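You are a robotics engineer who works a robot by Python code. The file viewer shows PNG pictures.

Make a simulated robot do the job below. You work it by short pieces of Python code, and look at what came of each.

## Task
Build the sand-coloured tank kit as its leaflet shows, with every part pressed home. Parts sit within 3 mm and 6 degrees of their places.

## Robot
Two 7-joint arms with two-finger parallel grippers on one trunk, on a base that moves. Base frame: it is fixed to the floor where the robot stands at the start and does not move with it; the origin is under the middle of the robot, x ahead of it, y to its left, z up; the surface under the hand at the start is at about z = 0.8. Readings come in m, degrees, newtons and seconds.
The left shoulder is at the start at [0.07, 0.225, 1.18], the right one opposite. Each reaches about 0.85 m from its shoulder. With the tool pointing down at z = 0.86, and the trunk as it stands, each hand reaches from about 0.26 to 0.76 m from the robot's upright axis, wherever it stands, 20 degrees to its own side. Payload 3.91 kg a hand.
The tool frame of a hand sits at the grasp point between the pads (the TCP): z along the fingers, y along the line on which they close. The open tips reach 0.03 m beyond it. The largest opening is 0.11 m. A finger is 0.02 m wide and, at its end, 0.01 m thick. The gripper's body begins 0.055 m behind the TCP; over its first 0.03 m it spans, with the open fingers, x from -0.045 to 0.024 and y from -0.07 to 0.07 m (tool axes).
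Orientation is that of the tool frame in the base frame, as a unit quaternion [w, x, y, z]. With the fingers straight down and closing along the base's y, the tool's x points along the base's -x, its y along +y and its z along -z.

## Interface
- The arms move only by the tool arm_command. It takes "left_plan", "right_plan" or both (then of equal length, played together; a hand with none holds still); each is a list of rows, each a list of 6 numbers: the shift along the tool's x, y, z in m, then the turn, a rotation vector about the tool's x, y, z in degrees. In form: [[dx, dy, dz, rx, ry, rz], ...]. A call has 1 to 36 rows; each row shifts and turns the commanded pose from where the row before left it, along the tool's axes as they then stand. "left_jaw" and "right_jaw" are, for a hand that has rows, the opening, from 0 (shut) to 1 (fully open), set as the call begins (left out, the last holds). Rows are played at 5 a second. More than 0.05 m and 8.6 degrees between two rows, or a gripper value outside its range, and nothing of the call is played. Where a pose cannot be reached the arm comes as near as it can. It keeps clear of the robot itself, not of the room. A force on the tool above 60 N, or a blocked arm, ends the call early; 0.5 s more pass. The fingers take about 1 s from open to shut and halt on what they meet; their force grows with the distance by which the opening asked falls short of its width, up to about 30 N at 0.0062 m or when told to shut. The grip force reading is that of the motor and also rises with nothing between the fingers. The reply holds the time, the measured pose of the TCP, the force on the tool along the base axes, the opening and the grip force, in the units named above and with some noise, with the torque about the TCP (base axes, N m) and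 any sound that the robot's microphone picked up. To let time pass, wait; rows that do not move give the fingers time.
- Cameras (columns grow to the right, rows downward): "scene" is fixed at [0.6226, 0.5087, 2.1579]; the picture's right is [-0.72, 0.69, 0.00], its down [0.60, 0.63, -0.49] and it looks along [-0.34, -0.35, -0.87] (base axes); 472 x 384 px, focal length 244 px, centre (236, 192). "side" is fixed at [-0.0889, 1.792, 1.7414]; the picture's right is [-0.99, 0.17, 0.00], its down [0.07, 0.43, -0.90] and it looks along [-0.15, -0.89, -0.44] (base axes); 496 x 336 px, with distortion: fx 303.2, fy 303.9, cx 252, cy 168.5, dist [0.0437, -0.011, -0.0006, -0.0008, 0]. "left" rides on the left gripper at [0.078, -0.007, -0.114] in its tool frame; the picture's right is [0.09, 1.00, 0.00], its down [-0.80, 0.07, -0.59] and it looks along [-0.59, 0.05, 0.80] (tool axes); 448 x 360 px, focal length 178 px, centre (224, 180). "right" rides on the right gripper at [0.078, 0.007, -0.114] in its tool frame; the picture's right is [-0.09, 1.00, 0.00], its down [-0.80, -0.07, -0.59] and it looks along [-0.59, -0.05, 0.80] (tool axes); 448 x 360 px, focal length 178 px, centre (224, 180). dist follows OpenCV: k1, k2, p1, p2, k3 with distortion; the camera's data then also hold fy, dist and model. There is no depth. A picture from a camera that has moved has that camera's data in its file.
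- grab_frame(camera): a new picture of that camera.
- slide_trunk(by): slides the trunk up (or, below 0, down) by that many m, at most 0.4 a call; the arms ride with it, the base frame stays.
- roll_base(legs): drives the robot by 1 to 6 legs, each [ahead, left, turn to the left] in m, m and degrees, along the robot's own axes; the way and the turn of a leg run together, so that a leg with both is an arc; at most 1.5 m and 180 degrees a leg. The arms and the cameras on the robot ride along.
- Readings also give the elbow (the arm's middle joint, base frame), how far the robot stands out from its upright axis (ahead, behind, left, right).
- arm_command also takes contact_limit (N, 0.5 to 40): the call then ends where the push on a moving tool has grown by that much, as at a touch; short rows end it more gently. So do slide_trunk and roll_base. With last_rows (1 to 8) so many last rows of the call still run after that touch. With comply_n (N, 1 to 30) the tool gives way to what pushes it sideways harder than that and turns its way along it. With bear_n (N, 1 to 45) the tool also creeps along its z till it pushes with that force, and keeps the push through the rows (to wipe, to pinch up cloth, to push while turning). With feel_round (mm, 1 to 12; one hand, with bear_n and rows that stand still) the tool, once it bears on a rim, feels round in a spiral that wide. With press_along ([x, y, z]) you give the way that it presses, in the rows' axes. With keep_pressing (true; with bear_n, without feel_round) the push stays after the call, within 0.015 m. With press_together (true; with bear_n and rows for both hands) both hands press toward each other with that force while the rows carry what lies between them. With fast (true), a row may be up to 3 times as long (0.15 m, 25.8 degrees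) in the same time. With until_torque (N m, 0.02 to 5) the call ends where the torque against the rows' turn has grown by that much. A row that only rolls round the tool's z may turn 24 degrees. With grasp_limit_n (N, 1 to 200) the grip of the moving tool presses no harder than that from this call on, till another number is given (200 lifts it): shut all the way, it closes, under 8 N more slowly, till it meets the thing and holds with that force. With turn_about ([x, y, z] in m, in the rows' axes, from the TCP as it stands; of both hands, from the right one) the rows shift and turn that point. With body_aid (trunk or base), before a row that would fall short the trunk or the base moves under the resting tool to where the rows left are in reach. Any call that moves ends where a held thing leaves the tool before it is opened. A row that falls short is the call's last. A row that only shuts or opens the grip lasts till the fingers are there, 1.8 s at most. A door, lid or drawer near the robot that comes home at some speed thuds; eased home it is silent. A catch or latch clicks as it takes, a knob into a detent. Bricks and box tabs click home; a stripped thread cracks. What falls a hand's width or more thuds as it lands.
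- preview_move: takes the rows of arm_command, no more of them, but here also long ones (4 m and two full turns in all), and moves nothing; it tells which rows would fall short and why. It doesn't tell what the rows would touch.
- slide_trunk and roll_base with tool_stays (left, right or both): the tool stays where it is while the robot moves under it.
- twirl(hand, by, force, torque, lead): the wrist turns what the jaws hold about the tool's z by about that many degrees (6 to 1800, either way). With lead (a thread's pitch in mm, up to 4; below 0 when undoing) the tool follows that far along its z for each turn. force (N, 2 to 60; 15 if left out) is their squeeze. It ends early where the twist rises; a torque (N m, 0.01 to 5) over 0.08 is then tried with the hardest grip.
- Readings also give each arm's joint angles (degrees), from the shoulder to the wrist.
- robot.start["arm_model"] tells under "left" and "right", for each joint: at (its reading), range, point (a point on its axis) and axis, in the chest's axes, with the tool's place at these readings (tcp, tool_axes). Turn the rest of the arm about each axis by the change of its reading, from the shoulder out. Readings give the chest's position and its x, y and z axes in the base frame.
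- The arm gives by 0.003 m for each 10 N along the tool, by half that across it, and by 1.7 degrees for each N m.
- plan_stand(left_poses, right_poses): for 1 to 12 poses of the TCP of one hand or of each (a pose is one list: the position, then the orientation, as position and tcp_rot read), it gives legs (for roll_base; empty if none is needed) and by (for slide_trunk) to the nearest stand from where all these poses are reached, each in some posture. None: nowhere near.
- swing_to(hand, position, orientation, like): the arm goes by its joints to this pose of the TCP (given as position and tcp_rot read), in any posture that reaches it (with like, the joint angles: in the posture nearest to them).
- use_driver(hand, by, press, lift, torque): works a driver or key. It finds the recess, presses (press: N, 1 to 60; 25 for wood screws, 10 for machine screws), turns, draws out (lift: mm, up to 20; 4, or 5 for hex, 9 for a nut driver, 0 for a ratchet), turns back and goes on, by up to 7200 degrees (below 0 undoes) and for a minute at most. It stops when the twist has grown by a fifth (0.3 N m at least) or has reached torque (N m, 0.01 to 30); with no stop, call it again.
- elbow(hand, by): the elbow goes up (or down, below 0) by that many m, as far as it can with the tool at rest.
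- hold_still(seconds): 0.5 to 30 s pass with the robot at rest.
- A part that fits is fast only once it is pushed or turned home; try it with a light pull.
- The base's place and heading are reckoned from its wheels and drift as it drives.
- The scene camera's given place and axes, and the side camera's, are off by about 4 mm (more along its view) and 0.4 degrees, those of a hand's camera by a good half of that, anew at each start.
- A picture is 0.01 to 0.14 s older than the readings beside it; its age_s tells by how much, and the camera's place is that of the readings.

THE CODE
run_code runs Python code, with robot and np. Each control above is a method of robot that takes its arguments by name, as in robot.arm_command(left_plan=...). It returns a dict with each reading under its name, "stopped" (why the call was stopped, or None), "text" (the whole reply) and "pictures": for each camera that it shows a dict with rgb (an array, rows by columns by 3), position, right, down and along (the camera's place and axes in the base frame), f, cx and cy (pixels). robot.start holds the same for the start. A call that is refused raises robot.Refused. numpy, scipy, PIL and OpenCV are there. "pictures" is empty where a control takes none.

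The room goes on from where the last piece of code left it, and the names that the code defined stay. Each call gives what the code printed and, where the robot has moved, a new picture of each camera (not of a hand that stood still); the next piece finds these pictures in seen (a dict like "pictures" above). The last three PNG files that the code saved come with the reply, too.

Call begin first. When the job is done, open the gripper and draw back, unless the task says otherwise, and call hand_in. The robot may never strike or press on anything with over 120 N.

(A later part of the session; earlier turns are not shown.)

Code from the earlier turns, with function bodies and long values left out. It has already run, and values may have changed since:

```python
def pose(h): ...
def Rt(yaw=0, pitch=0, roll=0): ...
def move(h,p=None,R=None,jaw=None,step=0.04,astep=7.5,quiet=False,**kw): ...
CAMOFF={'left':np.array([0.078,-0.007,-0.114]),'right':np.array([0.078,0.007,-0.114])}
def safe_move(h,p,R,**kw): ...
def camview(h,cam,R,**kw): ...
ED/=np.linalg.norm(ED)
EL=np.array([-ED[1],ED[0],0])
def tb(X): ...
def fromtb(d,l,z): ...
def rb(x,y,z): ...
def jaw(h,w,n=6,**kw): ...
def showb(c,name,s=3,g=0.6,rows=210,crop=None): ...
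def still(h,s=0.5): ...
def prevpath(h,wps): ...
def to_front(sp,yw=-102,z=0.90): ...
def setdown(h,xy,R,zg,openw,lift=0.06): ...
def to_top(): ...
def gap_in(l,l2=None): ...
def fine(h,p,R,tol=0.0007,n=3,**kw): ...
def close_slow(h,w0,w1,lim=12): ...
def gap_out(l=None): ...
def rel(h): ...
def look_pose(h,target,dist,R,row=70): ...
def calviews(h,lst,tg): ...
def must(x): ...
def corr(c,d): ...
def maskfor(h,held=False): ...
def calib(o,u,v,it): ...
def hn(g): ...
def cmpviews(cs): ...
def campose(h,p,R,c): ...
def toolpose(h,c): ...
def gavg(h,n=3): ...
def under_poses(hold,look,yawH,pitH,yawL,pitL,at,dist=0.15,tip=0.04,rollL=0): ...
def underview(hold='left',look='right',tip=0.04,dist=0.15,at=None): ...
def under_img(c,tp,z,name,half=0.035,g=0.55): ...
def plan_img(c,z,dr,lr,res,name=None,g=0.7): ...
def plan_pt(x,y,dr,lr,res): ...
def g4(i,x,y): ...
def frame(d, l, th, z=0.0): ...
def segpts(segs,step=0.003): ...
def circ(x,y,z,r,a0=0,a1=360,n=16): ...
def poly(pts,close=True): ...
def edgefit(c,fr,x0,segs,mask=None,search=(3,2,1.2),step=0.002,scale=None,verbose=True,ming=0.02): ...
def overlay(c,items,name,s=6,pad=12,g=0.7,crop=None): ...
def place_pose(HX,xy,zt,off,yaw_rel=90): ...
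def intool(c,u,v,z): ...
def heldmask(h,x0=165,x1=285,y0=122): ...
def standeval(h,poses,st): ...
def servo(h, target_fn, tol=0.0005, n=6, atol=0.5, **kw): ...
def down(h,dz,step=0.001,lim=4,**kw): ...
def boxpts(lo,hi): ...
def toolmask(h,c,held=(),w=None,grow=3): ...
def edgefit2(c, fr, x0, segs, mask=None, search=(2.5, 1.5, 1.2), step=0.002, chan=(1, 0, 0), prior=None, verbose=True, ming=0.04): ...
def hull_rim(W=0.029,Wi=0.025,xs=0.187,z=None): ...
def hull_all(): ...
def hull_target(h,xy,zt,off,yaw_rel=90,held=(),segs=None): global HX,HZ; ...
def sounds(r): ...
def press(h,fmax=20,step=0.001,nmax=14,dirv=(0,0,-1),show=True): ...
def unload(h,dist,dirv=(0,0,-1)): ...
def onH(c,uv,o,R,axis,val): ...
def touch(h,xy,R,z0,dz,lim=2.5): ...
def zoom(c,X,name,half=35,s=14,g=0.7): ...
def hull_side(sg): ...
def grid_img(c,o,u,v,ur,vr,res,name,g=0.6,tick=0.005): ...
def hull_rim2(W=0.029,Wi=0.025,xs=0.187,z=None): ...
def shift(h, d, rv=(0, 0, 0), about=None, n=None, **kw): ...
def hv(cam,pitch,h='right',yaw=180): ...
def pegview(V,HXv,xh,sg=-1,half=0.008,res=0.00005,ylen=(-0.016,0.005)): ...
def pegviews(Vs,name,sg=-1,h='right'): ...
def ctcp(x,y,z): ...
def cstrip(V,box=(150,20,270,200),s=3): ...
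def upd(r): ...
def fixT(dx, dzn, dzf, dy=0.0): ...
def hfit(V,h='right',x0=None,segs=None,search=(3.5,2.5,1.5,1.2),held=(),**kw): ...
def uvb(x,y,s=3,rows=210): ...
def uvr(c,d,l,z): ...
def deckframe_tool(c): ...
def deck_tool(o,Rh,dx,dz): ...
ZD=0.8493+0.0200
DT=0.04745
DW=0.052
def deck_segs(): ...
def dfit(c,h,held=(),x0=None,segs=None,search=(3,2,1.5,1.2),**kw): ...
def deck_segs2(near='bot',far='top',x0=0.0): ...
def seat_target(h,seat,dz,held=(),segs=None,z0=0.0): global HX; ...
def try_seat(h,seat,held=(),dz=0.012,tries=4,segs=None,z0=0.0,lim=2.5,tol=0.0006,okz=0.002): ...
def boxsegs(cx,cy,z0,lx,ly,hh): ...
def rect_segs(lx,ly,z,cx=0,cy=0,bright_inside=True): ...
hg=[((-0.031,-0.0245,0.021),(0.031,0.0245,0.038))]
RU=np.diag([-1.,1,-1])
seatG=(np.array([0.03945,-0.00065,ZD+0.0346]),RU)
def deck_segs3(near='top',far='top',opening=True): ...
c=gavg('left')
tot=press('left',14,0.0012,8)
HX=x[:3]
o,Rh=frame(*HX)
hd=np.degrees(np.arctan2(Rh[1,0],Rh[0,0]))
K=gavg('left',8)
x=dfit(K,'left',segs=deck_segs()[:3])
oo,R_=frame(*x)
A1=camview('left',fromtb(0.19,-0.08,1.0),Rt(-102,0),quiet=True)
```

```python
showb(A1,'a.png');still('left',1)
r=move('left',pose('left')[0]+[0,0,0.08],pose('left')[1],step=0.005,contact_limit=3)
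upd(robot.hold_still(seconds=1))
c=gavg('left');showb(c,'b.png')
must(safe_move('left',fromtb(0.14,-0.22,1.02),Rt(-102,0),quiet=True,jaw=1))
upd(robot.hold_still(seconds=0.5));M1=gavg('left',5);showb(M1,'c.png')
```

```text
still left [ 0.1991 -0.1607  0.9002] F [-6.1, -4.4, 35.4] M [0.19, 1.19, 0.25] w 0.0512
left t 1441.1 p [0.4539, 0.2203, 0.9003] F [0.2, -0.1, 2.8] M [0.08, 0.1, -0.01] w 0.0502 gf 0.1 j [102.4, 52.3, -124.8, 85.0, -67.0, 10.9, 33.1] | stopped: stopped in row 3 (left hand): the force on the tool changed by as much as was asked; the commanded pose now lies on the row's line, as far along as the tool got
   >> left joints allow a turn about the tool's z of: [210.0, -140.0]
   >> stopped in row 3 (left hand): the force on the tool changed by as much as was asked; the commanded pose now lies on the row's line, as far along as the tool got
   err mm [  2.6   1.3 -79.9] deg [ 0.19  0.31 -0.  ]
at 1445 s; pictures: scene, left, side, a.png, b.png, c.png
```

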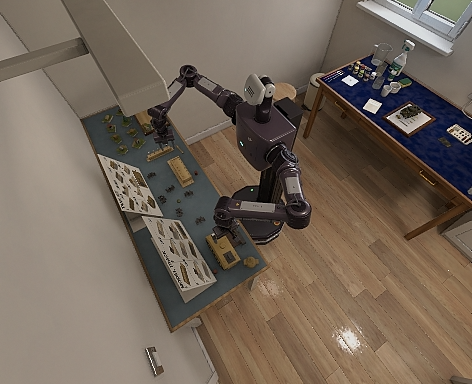

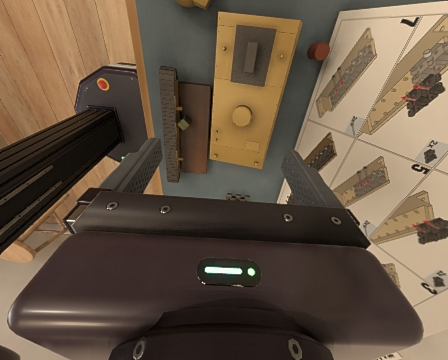

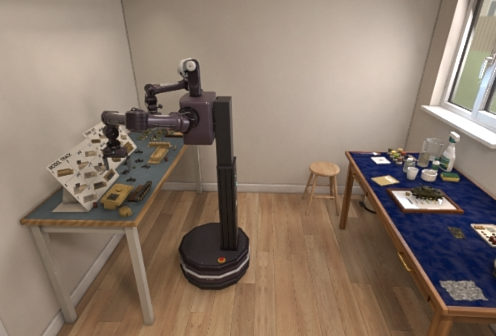

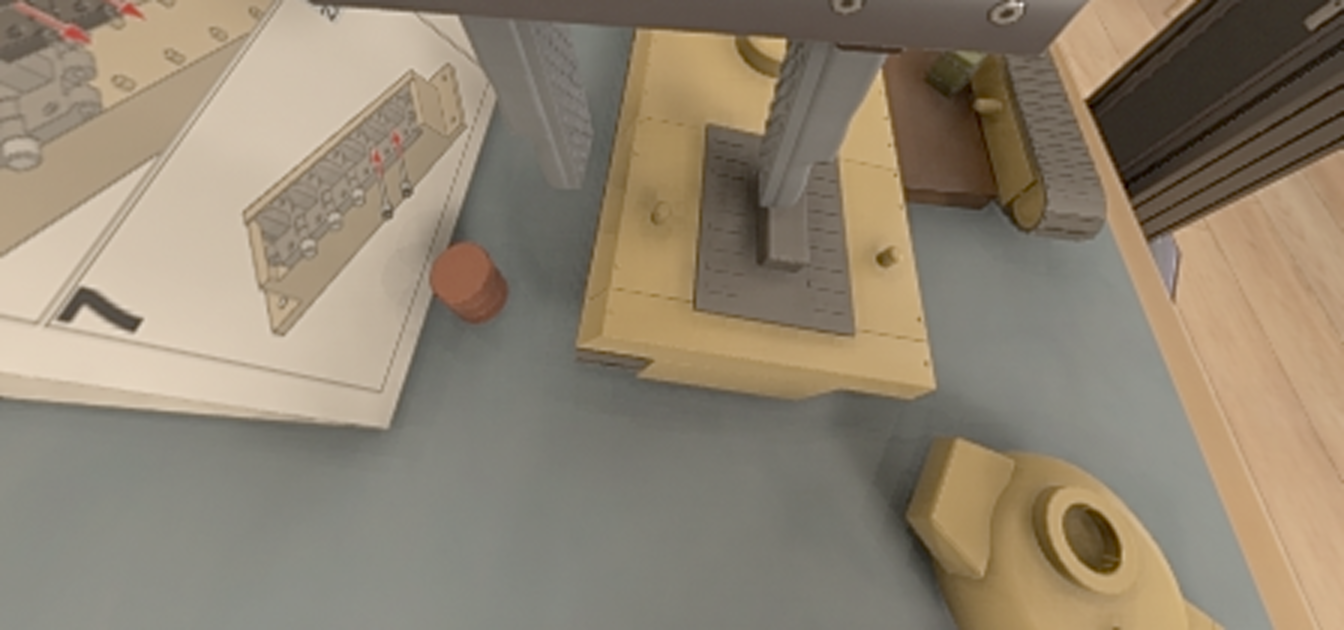

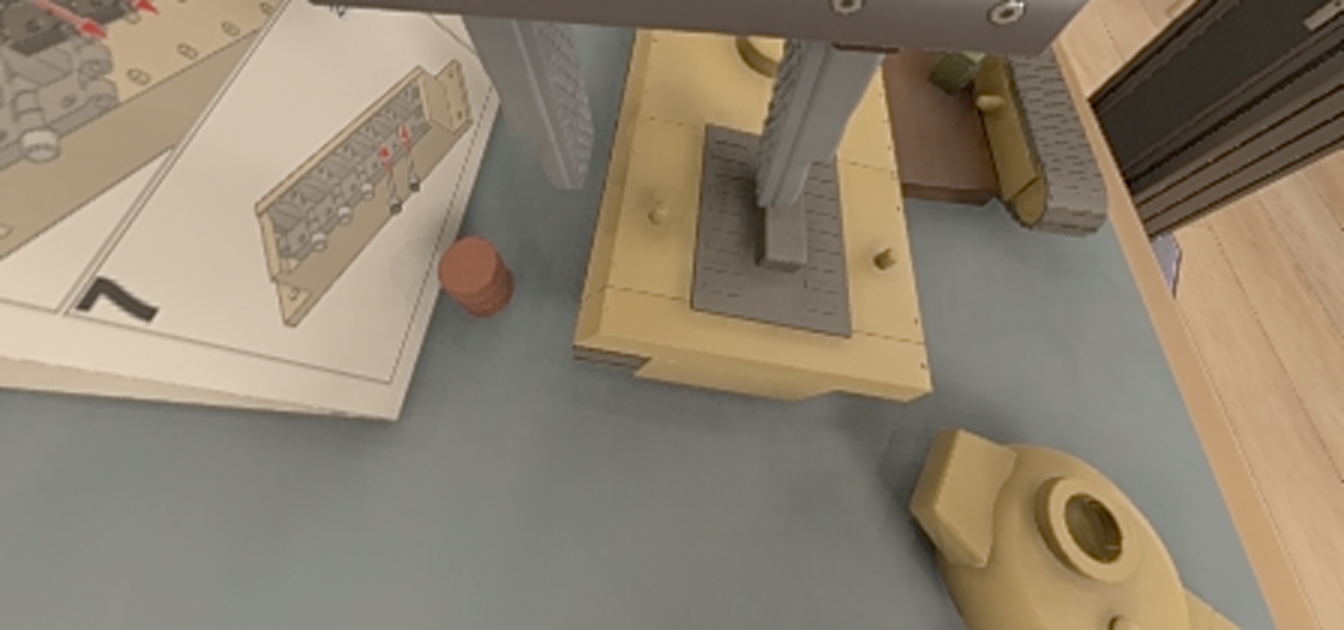

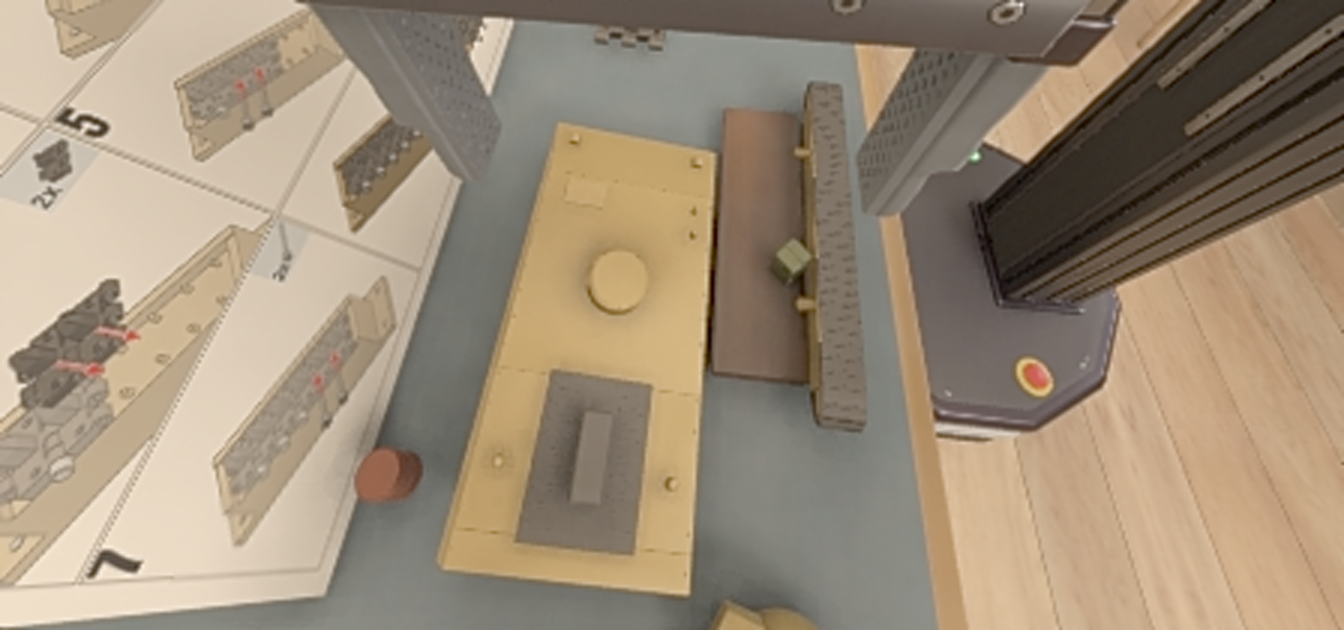

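```python
ZSAFE=0.965
def hop(h,p,R,zs=None,**kw):
    # up first, across at a safe height, then straight down with a guard
    zs=ZSAFE if zs is None else zs
    p=np.asarray(p,float);p0,R0=pose(h)
    if p0[2]<zs-0.003: must(safe_move(h,[p0[0],p0[1],zs],R0,quiet=True,step=0.02))
    must(safe_move(h,[p[0],p[1],max(p[2],zs)],R,quiet=True,step=0.03,**kw))
    if p[2]<zs-0.001:
        r=must(safe_move(h,p,R,quiet=True,step=0.01,contact_limit=3))
        if r['stopped']: raise RuntimeError('touched on the way down')
def camview(h,cam,R,zs=None,n=5,**kw):
    kw.pop('quiet',None)
    hop(h,np.asarray(cam,float)-R@CAMOFF[h],R,zs,**kw);upd(robot.hold_still(seconds=0.5));return gavg(h,n)
f=grid_img(M1,fromtb(0,0,0.83),-EL,ED,(0.08,0.42),(0.0,0.30),0.00027,'a.png',tick=0.01)
M2=camview('left',fromtb(0.075,-0.20,1.03),Rt(-102,0))
f=grid_img(M2,fromtb(0,0,0.831),-EL,ED,(0.17,0.40),(0.02,0.14),0.00016,'b.png',g=0.5)
zoom(M2,fromtb(0.08,-0.265,0.825),'c.png',30,14,0.5)
```

```text
at 1449 s; pictures: scene, left, side, a.png, b.png, c.png
```

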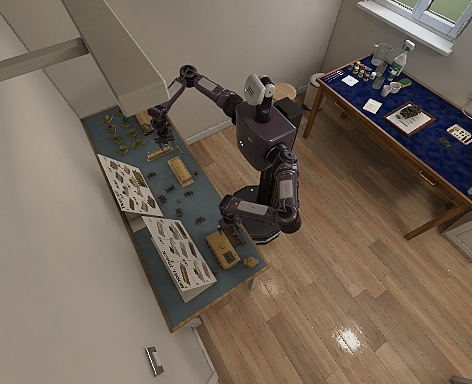

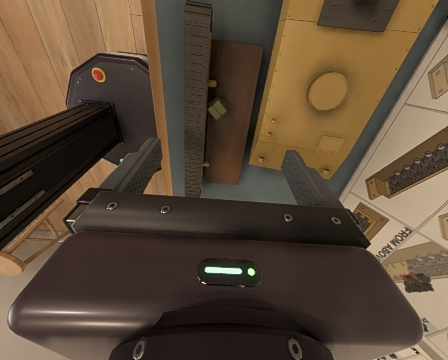

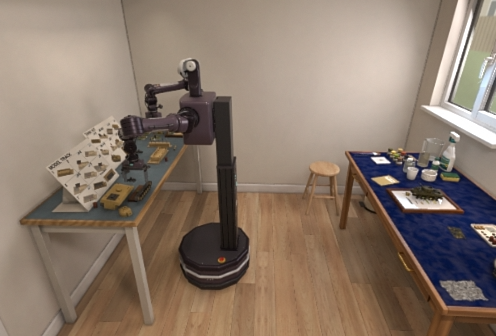

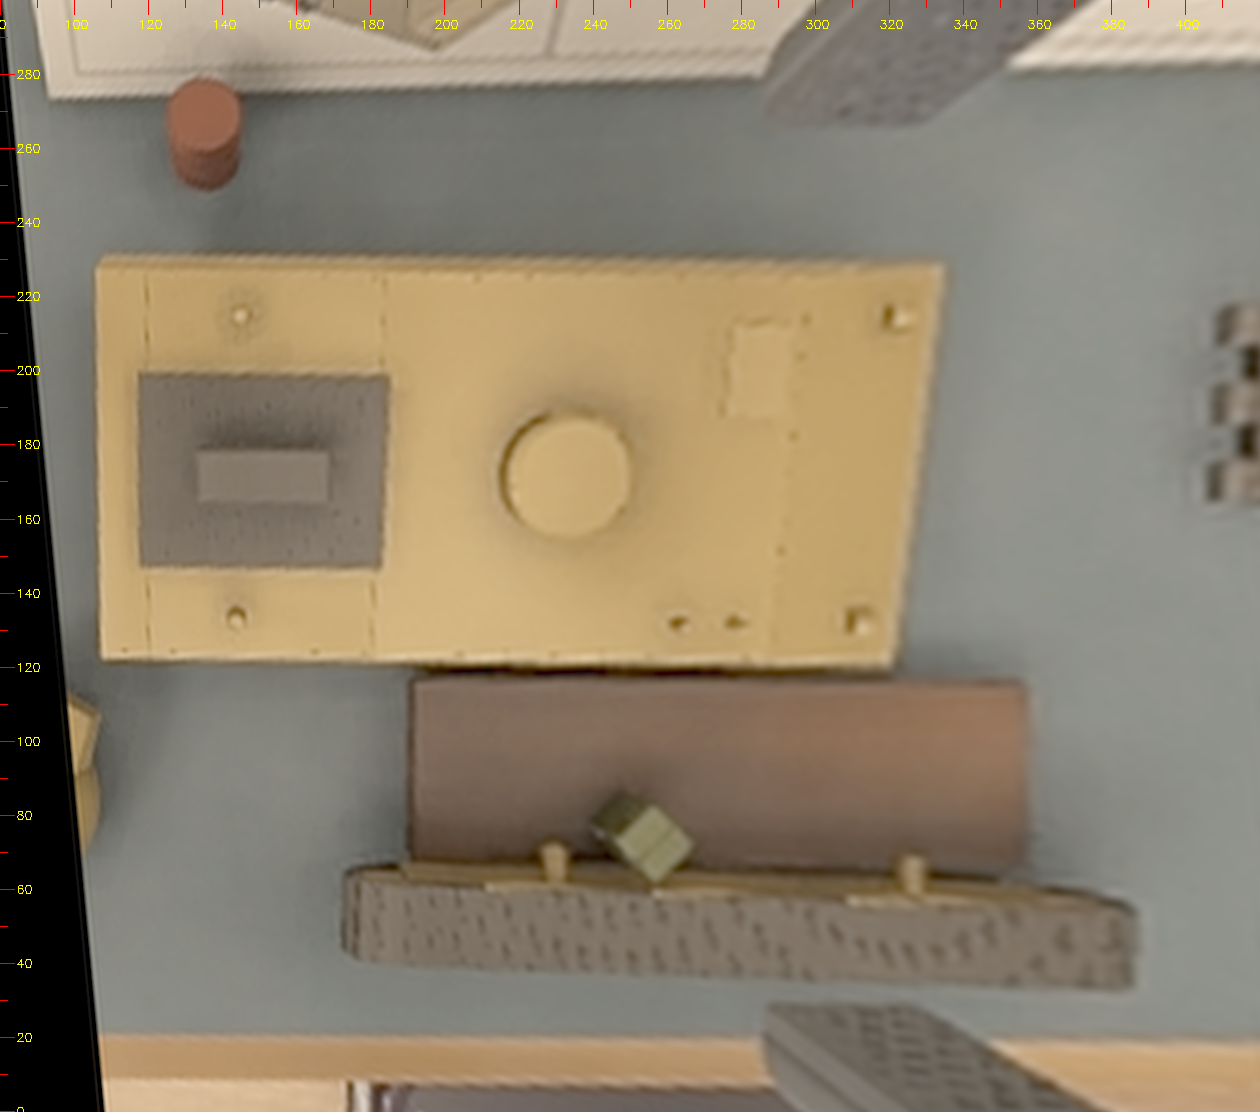

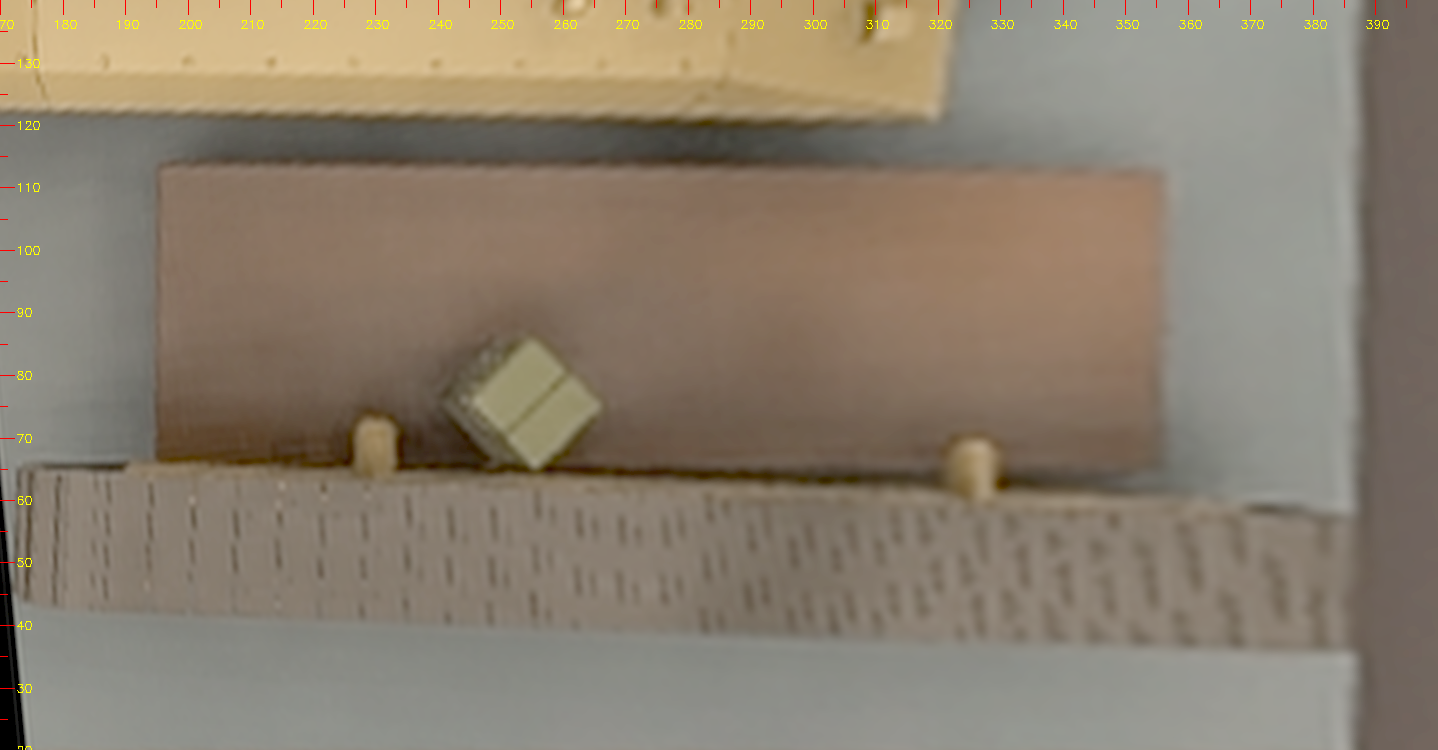

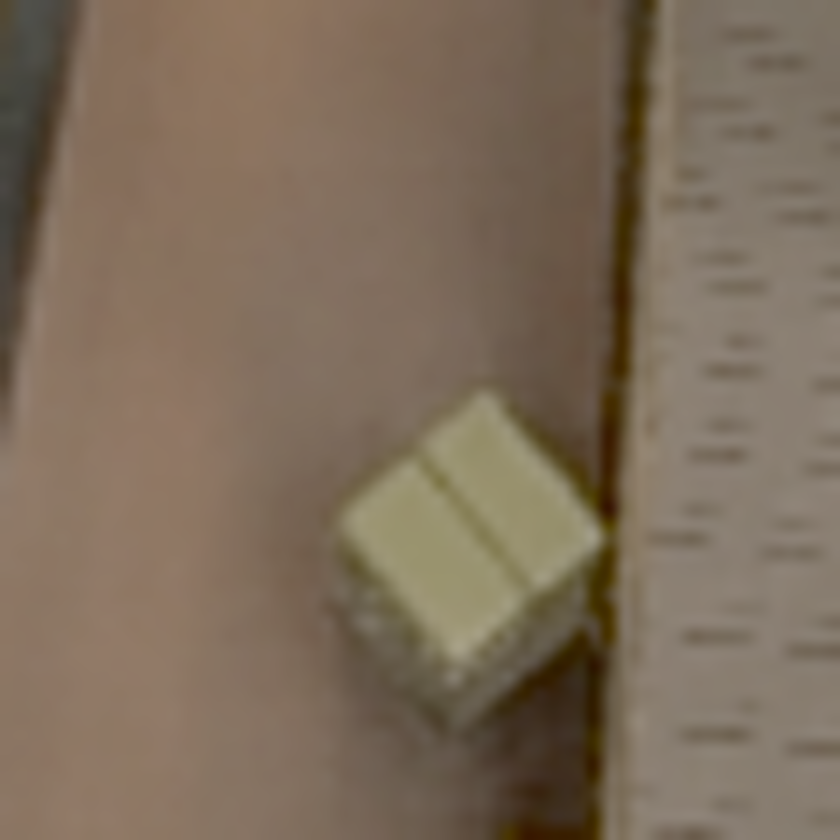

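```python
R=Rt(-103.8,0);p=fromtb(0.0505,-0.294,0.851)
jaw('left',0.036,3)
hop('left',p+[0,0,0.028],R);fine('left',p+[0,0,0.028],R)
c=gavg('left');f=grid_img(c,fromtb(0,0,0.843),-EL,ED,(0.20,0.36),(0.01,0.10),0.00013,'a.png',g=0.5);print(tb(c['tool'][0]))
r=move('left',p,R,step=0.003,contact_limit=3,quiet=True);assert not r['stopped']
jaw('left',0,9,grasp_limit_n=20)
shift('left',[0,0,0.004])
R2=Rt(-102.3,0);p2=fromtb(0.0322,-0.3005,0.855)
move('left',p2,R2,step=0.003,astep=0.5,quiet=True,contact_limit=3);fine('left',p2,R2)
r=down('left',0.008,0.001,2.5)
jaw('left',0.03,5)
move('left',pose('left')[0]+[0,0,0.06],R2,step=0.01,quiet=True)
jaw('left',0.06,3)
M2=camview('left',fromtb(0.075,-0.20,1.03),Rt(-102,0))
f=grid_img(M2,fromtb(0,0,0.842),-EL,ED,(0.17,0.40),(0.01,0.14),0.00016,'b.png',g=0.5)
```

```text
left t 1453.0 p [0.3135, 0.129, 0.9184] F [-0.6, 1.2, -0.4] M [-0.04, 0.01, 0.02] w 0.0408 gf 0.0 j [108.2, 54.9, -125.6, 120.7, -67.2, -1.3, 62.6] | stopped: None
   >> left joints allow a turn about the tool's z of: [240.0, -110.0]
  at [ 0.0509 -0.2935  0.8784] err [ 0.5  0.4 -0.6] [ 0.1 -0.3 -0.2]
[ 0.0527 -0.2944  0.8785]
left t 1465.6 p [0.2797, 0.1196, 0.8524] F [-0.8, 0.7, 1.5] M [0.05, -0.01, 0.0] w 0.02 gf 16.9 j [95.0, 53.0, -124.8, 120.0, -61.2, -12.1, 61.8] | stopped: None
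   >> left joints allow a turn about the tool's z of: [240.0, -110.0]
  at [ 0.0306 -0.301   0.8558] err [-1.7 -0.2  0.8] [-0.  -0.3 -0.2]
down -> [ 0.0311 -0.3008  0.853 ] F [-0.1, 0.3, -1.0] M [0.0, -0.02, 0.01] w 0.02 STOP []
left t 1473.1 p [0.2578, 0.1167, 0.8517] F [0.8, -0.4, -0.1] M [-0.03, -0.01, -0.01] w 0.0298 gf 0.0 j [93.9, 53.4, -124.5, 123.7, -61.8, -15.2, 65.7] | stopped: None
   >> left joints allow a turn about the tool's z of: [240.0, -110.0]
left t 1476.1 p [0.2582, 0.117, 0.9125] F [0.3, 0.4, -0.1] M [-0.03, 0.01, 0.02] w 0.0601 gf 0.1 j [101.3, 56.9, -119.5, 130.0, -70.6, -8.3, 69.9] | stopped: None
   >> left joints allow a turn about the tool's z of: [240.0, -100.0]
at 1481 s; pictures: scene, left, side, a.png, b.png
```

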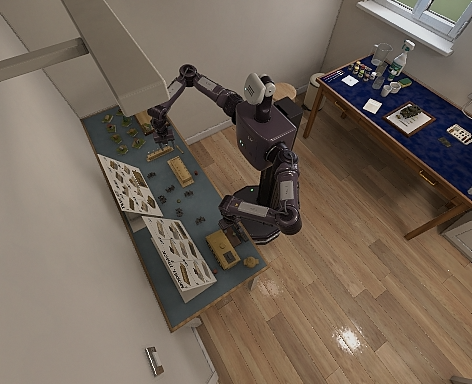

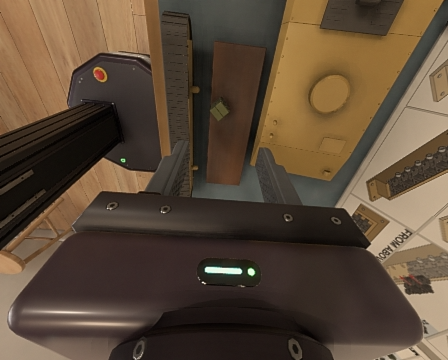

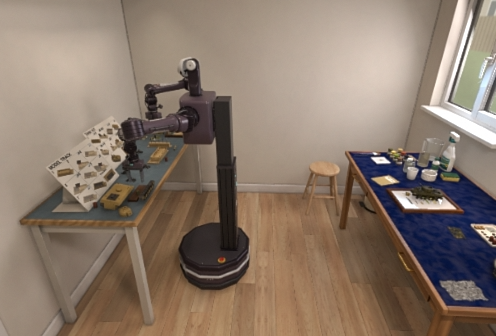

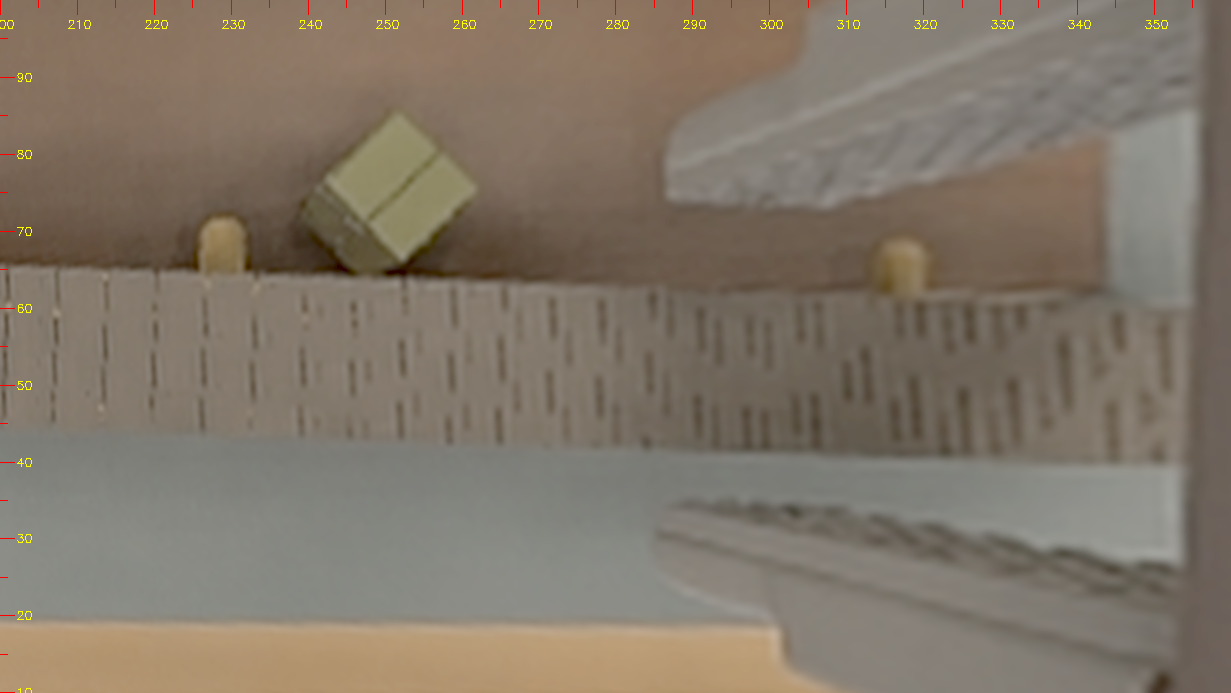

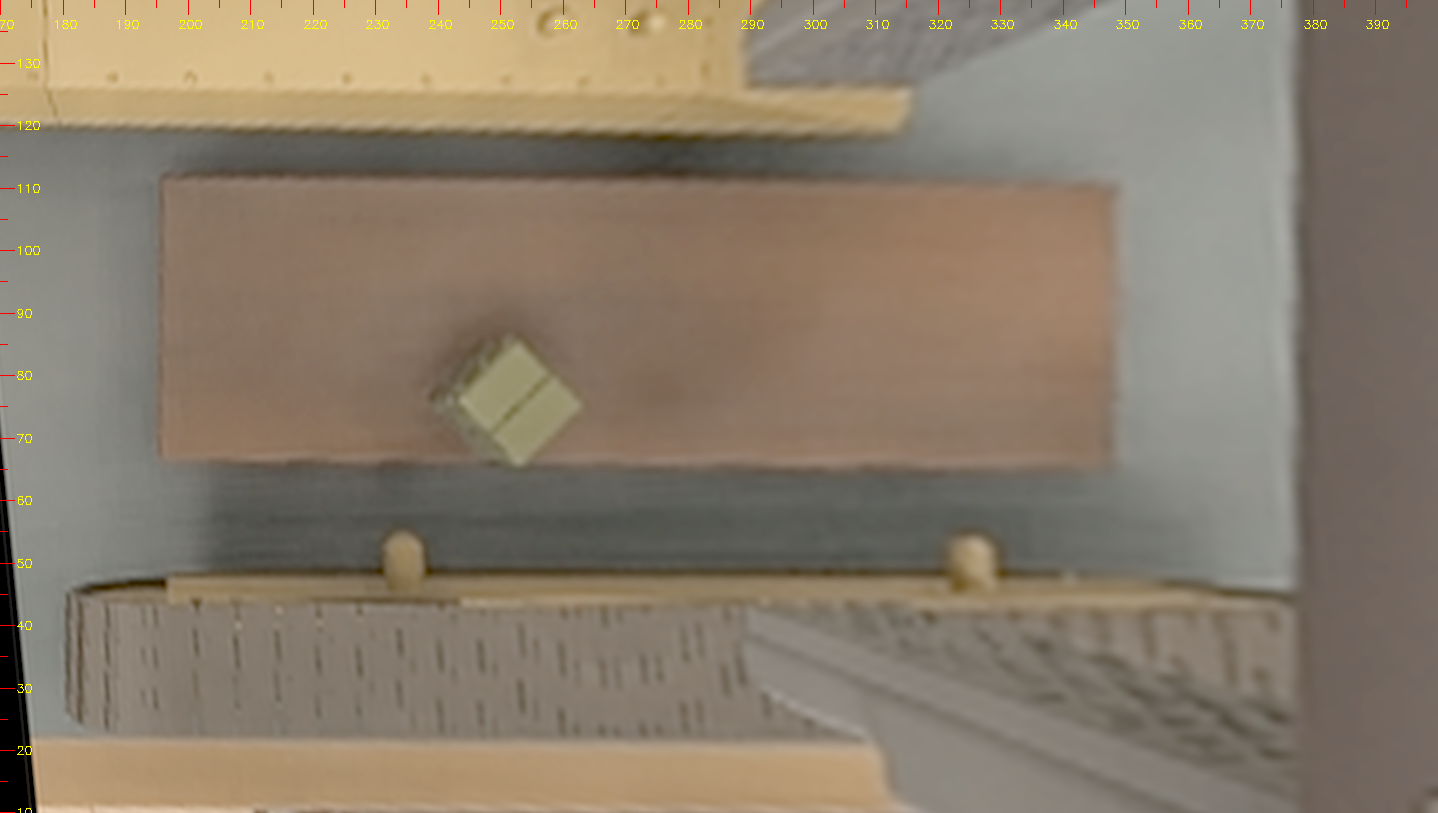

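```python
for h,yaw,pos in (('left',-12,(0.06,-0.47)),('left',-50,(0.07,-0.50)),('left',-102,(0.07,-0.57)),('right',78,(0.07,-0.53)),('right',30,(0.07,-0.56)),('right',-5,(0.06,-0.58))):
    X=fromtb(*pos,0.812);Ra=Rt(yaw,45);Rb=Rt(yaw,-45)
    print(h,yaw,prevpath(h,[(X+[0,0,0.15],Rt(yaw,0)),(X-Ra[:,2]*0.03,Ra),(X+[0,0,0.06],Rt(yaw,0)),(X-Rb[:,2]*0.03,Rb)])[:160])
```

```text
left -12 left hand would fall short: row 2, 3, 4 (row 2: joint 5, 7 at its end (1 is at the shoulder); short by 0.015 m and 7.0 degrees; another posture of the arm reach
left -50 left hand would fall short: row 4 (row 4: joint 2 at its end (1 is at the shoulder); short by 0.011 m and 12.0 degrees; the last pose is in reach with the trunk
left -102 left hand would fall short: row 4 (row 4: the arm can't take that pose from this posture; short by 0.026 m and 26.0 degrees; no clear posture reaches the last p
right 78 right hand would fall short: row 5 (row 5: joint 5 at its end (1 is at the shoulder); short by 0.015 m and 16.0 degrees; no clear posture reaches the last pose 
right 30 right hand would fall short: row 5 (row 5: joint 2, 5 at its end (1 is at the shoulder); short by 0.007 m and 8.0 degrees; no clear posture reaches the last pos
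right -5 right hand would fall short: row 3 (row 3: joint 5, 7 at its end (1 is at the shoulder); short by 0.118 m and 41.0 degrees; another posture of the arm reaches t
at 1481 s; pictures: scene, side
```

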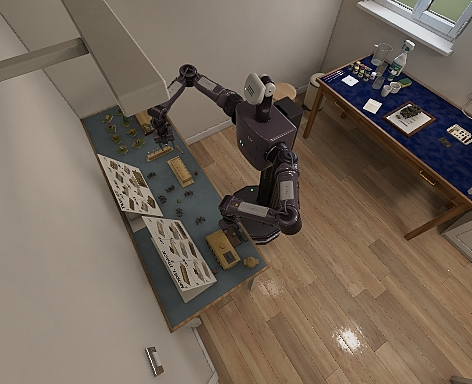

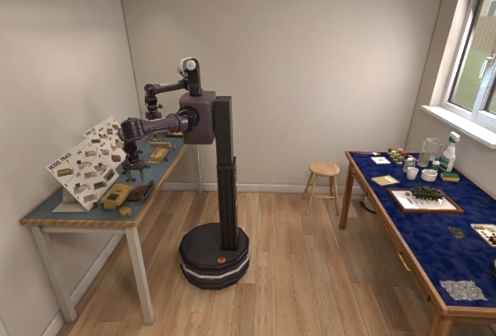

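```python
import inspect
for c in ['scene','side','left','right']:
    r=robot.grab_frame(camera=c)
    from PIL import Image
    Image.fromarray(r['pictures'][c]['rgb']).resize((r['pictures'][c]['rgb'].shape[1]*2,r['pictures'][c]['rgb'].shape[0]*2),Image.LANCZOS).save(f'/tmp/{c}.png') if c!='side' else None
print(pose('left'),pose('right'))
```

```text
(array([0.3118, 0.1301, 0.917 ]), array([[ 0.2012,  0.9796, -0.0013],
       [ 0.9796, -0.2012,  0.0015],
       [ 0.0013, -0.0015, -1.    ]])) (array([ 0.2504, -0.4769,  1.0293]), array([[-0.5023, -0.8647,  0.0007],
       [-0.8647,  0.5023,  0.0027],
       [-0.0027,  0.0007, -1.    ]]))
at 1481 s; pictures: scene.png, left.png, right.png
```

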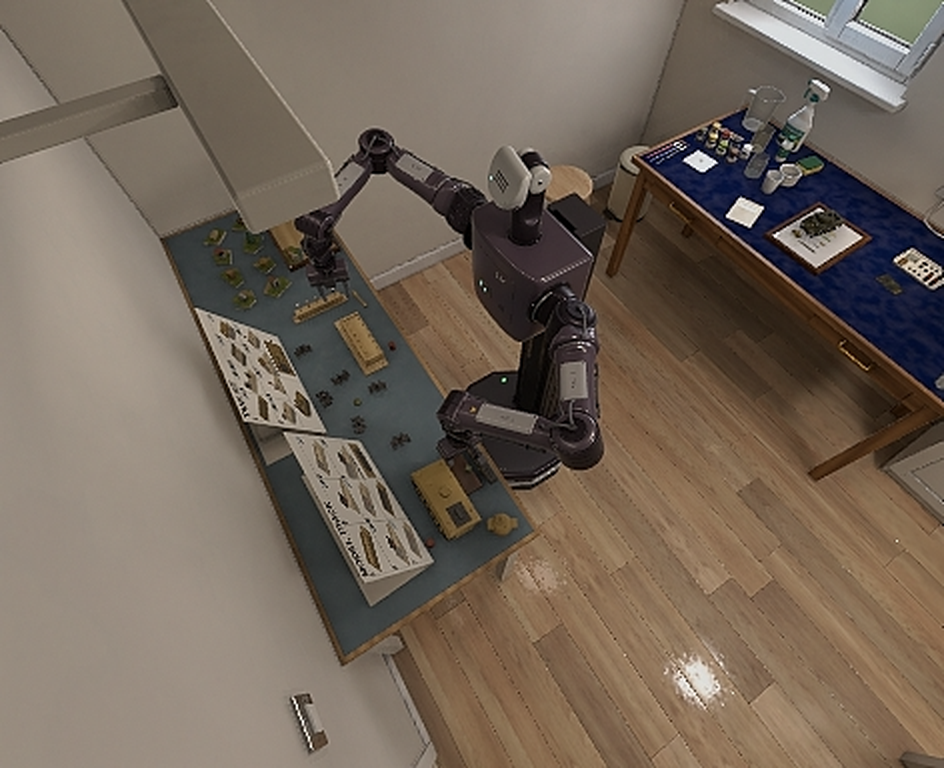

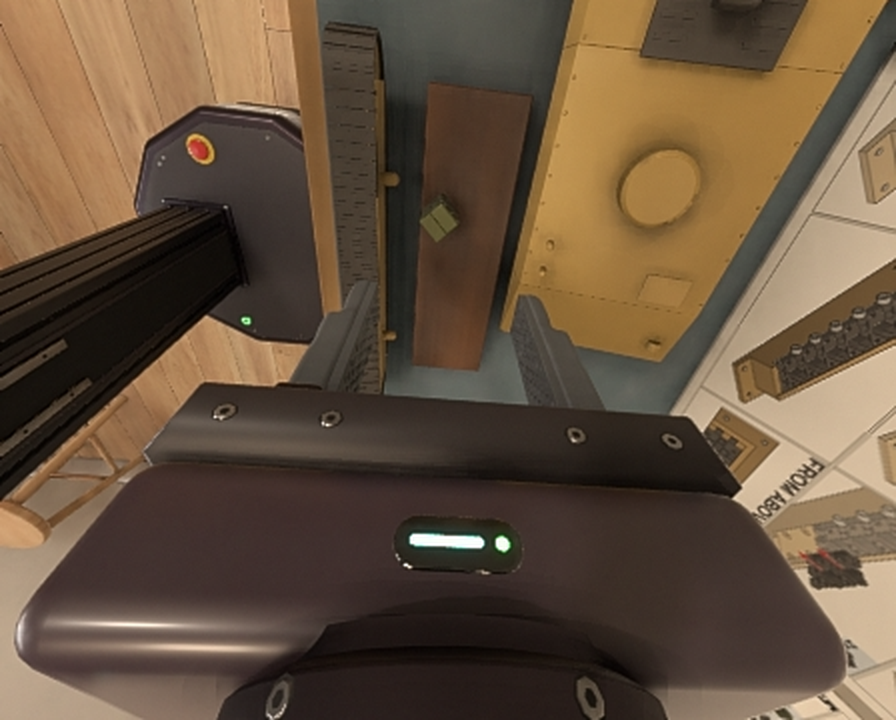

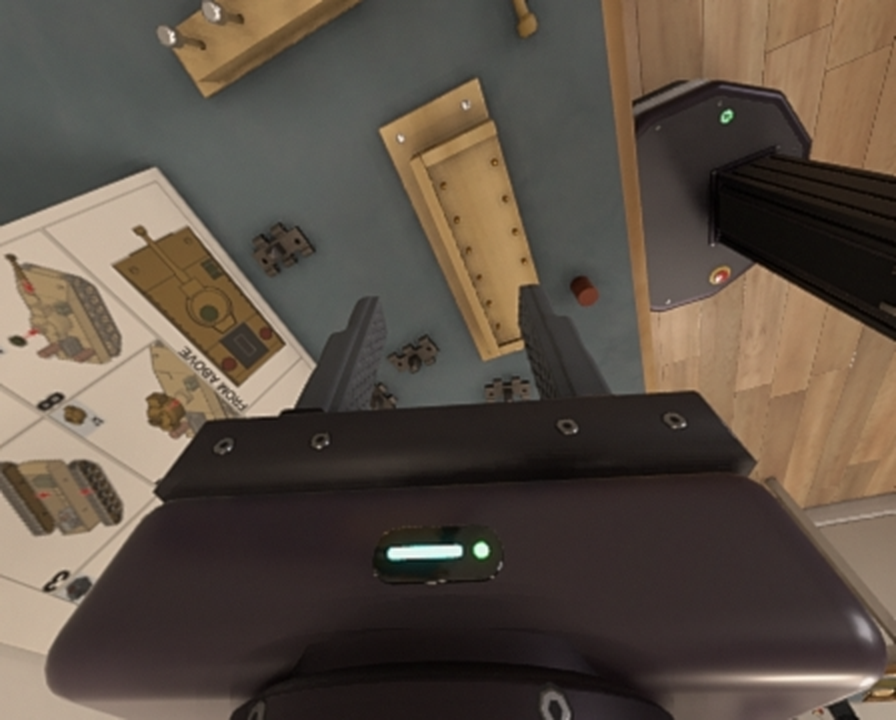

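```python
jaw('left',0.028)
Rb=Rt(-147,0)
r=hop('left',fromtb(0.0757,-0.253,0.895),Rb,zs=0.95)
print(tb(pose('left')[0]))
c=gavg('left',4)
zoom(c,fromtb(0.0757,-0.253,0.83),'/tmp/z1.png',half=45,s=10)
grid_img(c,fromtb(0.0757,-0.253,0.840),ED,EL,(-0.03,0.03),(-0.03,0.03),0.0001,'/tmp/g1.png')
showb(c,'/tmp/b1.png')
```

```text
left t 1484.0 p [0.3103, 0.1297, 0.9173] F [-0.8, 0.6, -0.5] M [-0.03, 0.0, 0.01] w 0.0282 gf 0.0 j [103.3, 56.7, -120.5, 120.6, -69.8, -3.8, 62.0] | stopped: None
   >> left joints allow a turn about the tool's z of: [240.0, -110.0]
[ 0.076  -0.2532  0.8955]
at 1489 s; pictures: scene, left, side, z1.png, g1.png, b1.png
```

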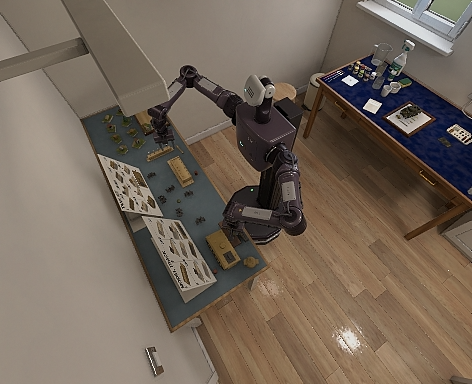

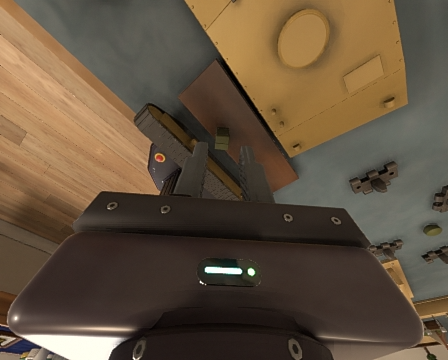

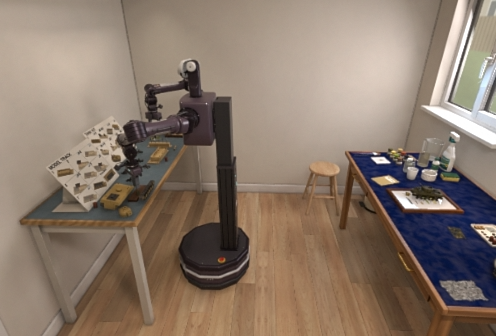

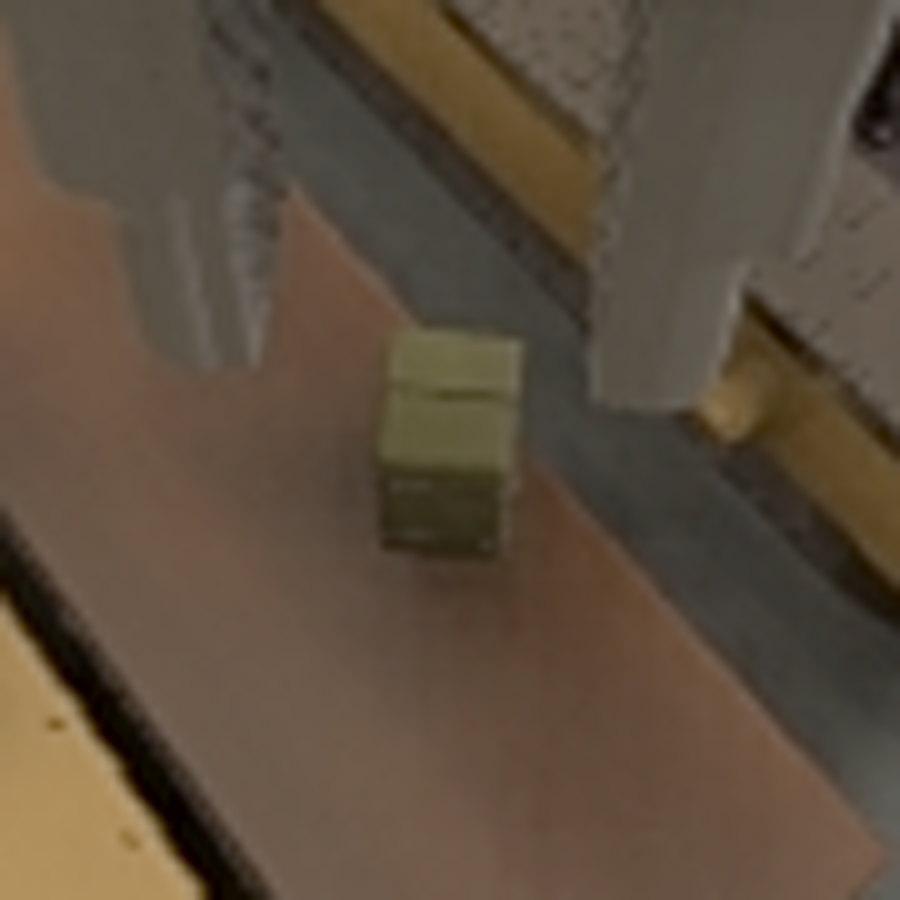

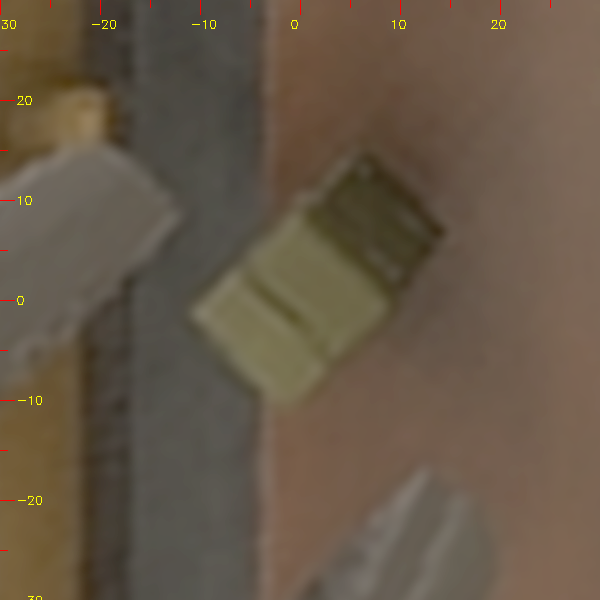

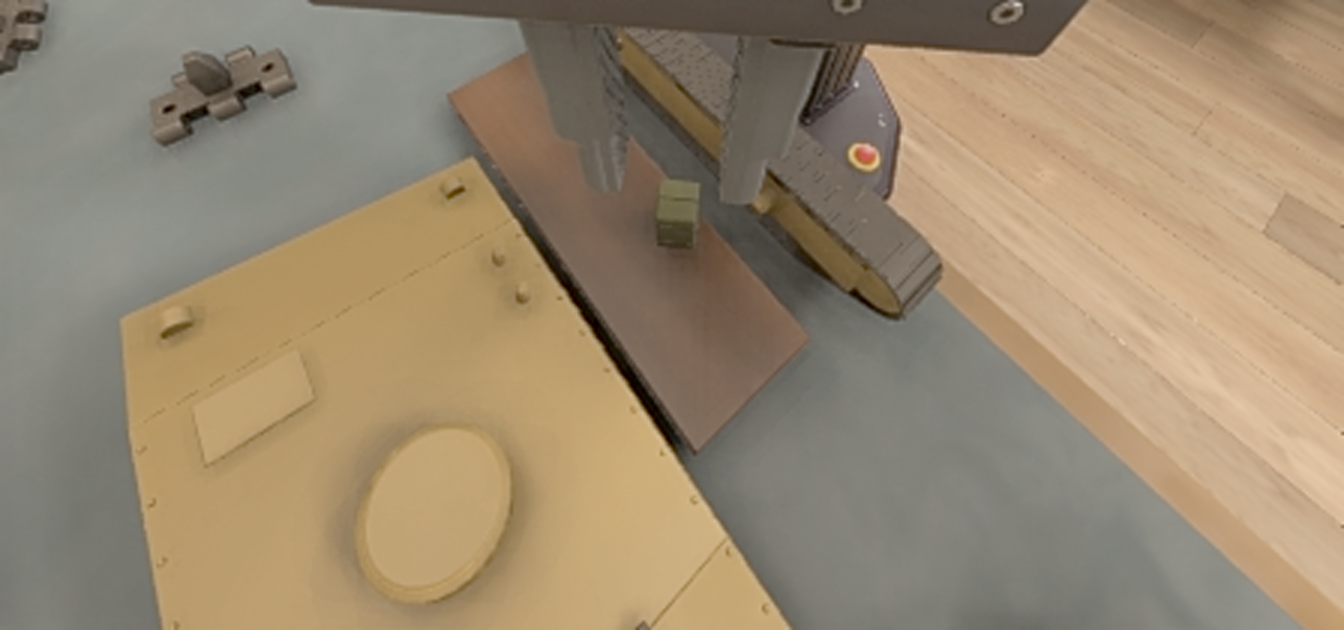

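```python
r=fine('left',fromtb(0.0748,-0.2537,0.880),Rb)
r=down('left',0.022,step=0.002,lim=3)
print(tb(pose('left')[0]))
r=jaw('left',0.0,n=8,grasp_limit_n=10)
r=shift('left',(0,0,0.10))
c=gavg('left',3); showb(c,'/tmp/b1.png')
```

```text
at [ 0.0749 -0.2541  0.8817] err [ 0.  -0.4  1.7] [-0.1  0.2 -0. ]
down -> [ 0.0758 -0.2532  0.8593] F [0.2, 0.2, -0.1] M [0.0, 0.01, -0.03] w 0.0282 free []
[ 0.0758 -0.2532  0.8593]
left t 1497.3 p [0.3124, 0.1538, 0.8598] F [0.0, 0.1, 1.8] M [-0.02, 0.03, -0.02] w 0.0139 gf 8.7 j [96.5, 59.5, -122.3, 116.6, -64.3, -8.9, 9.6] | stopped: None
   >> left joints allow a turn about the tool's z of: [180.0, -160.0]
at 1505 s; pictures: scene, left, side, b1.png
```

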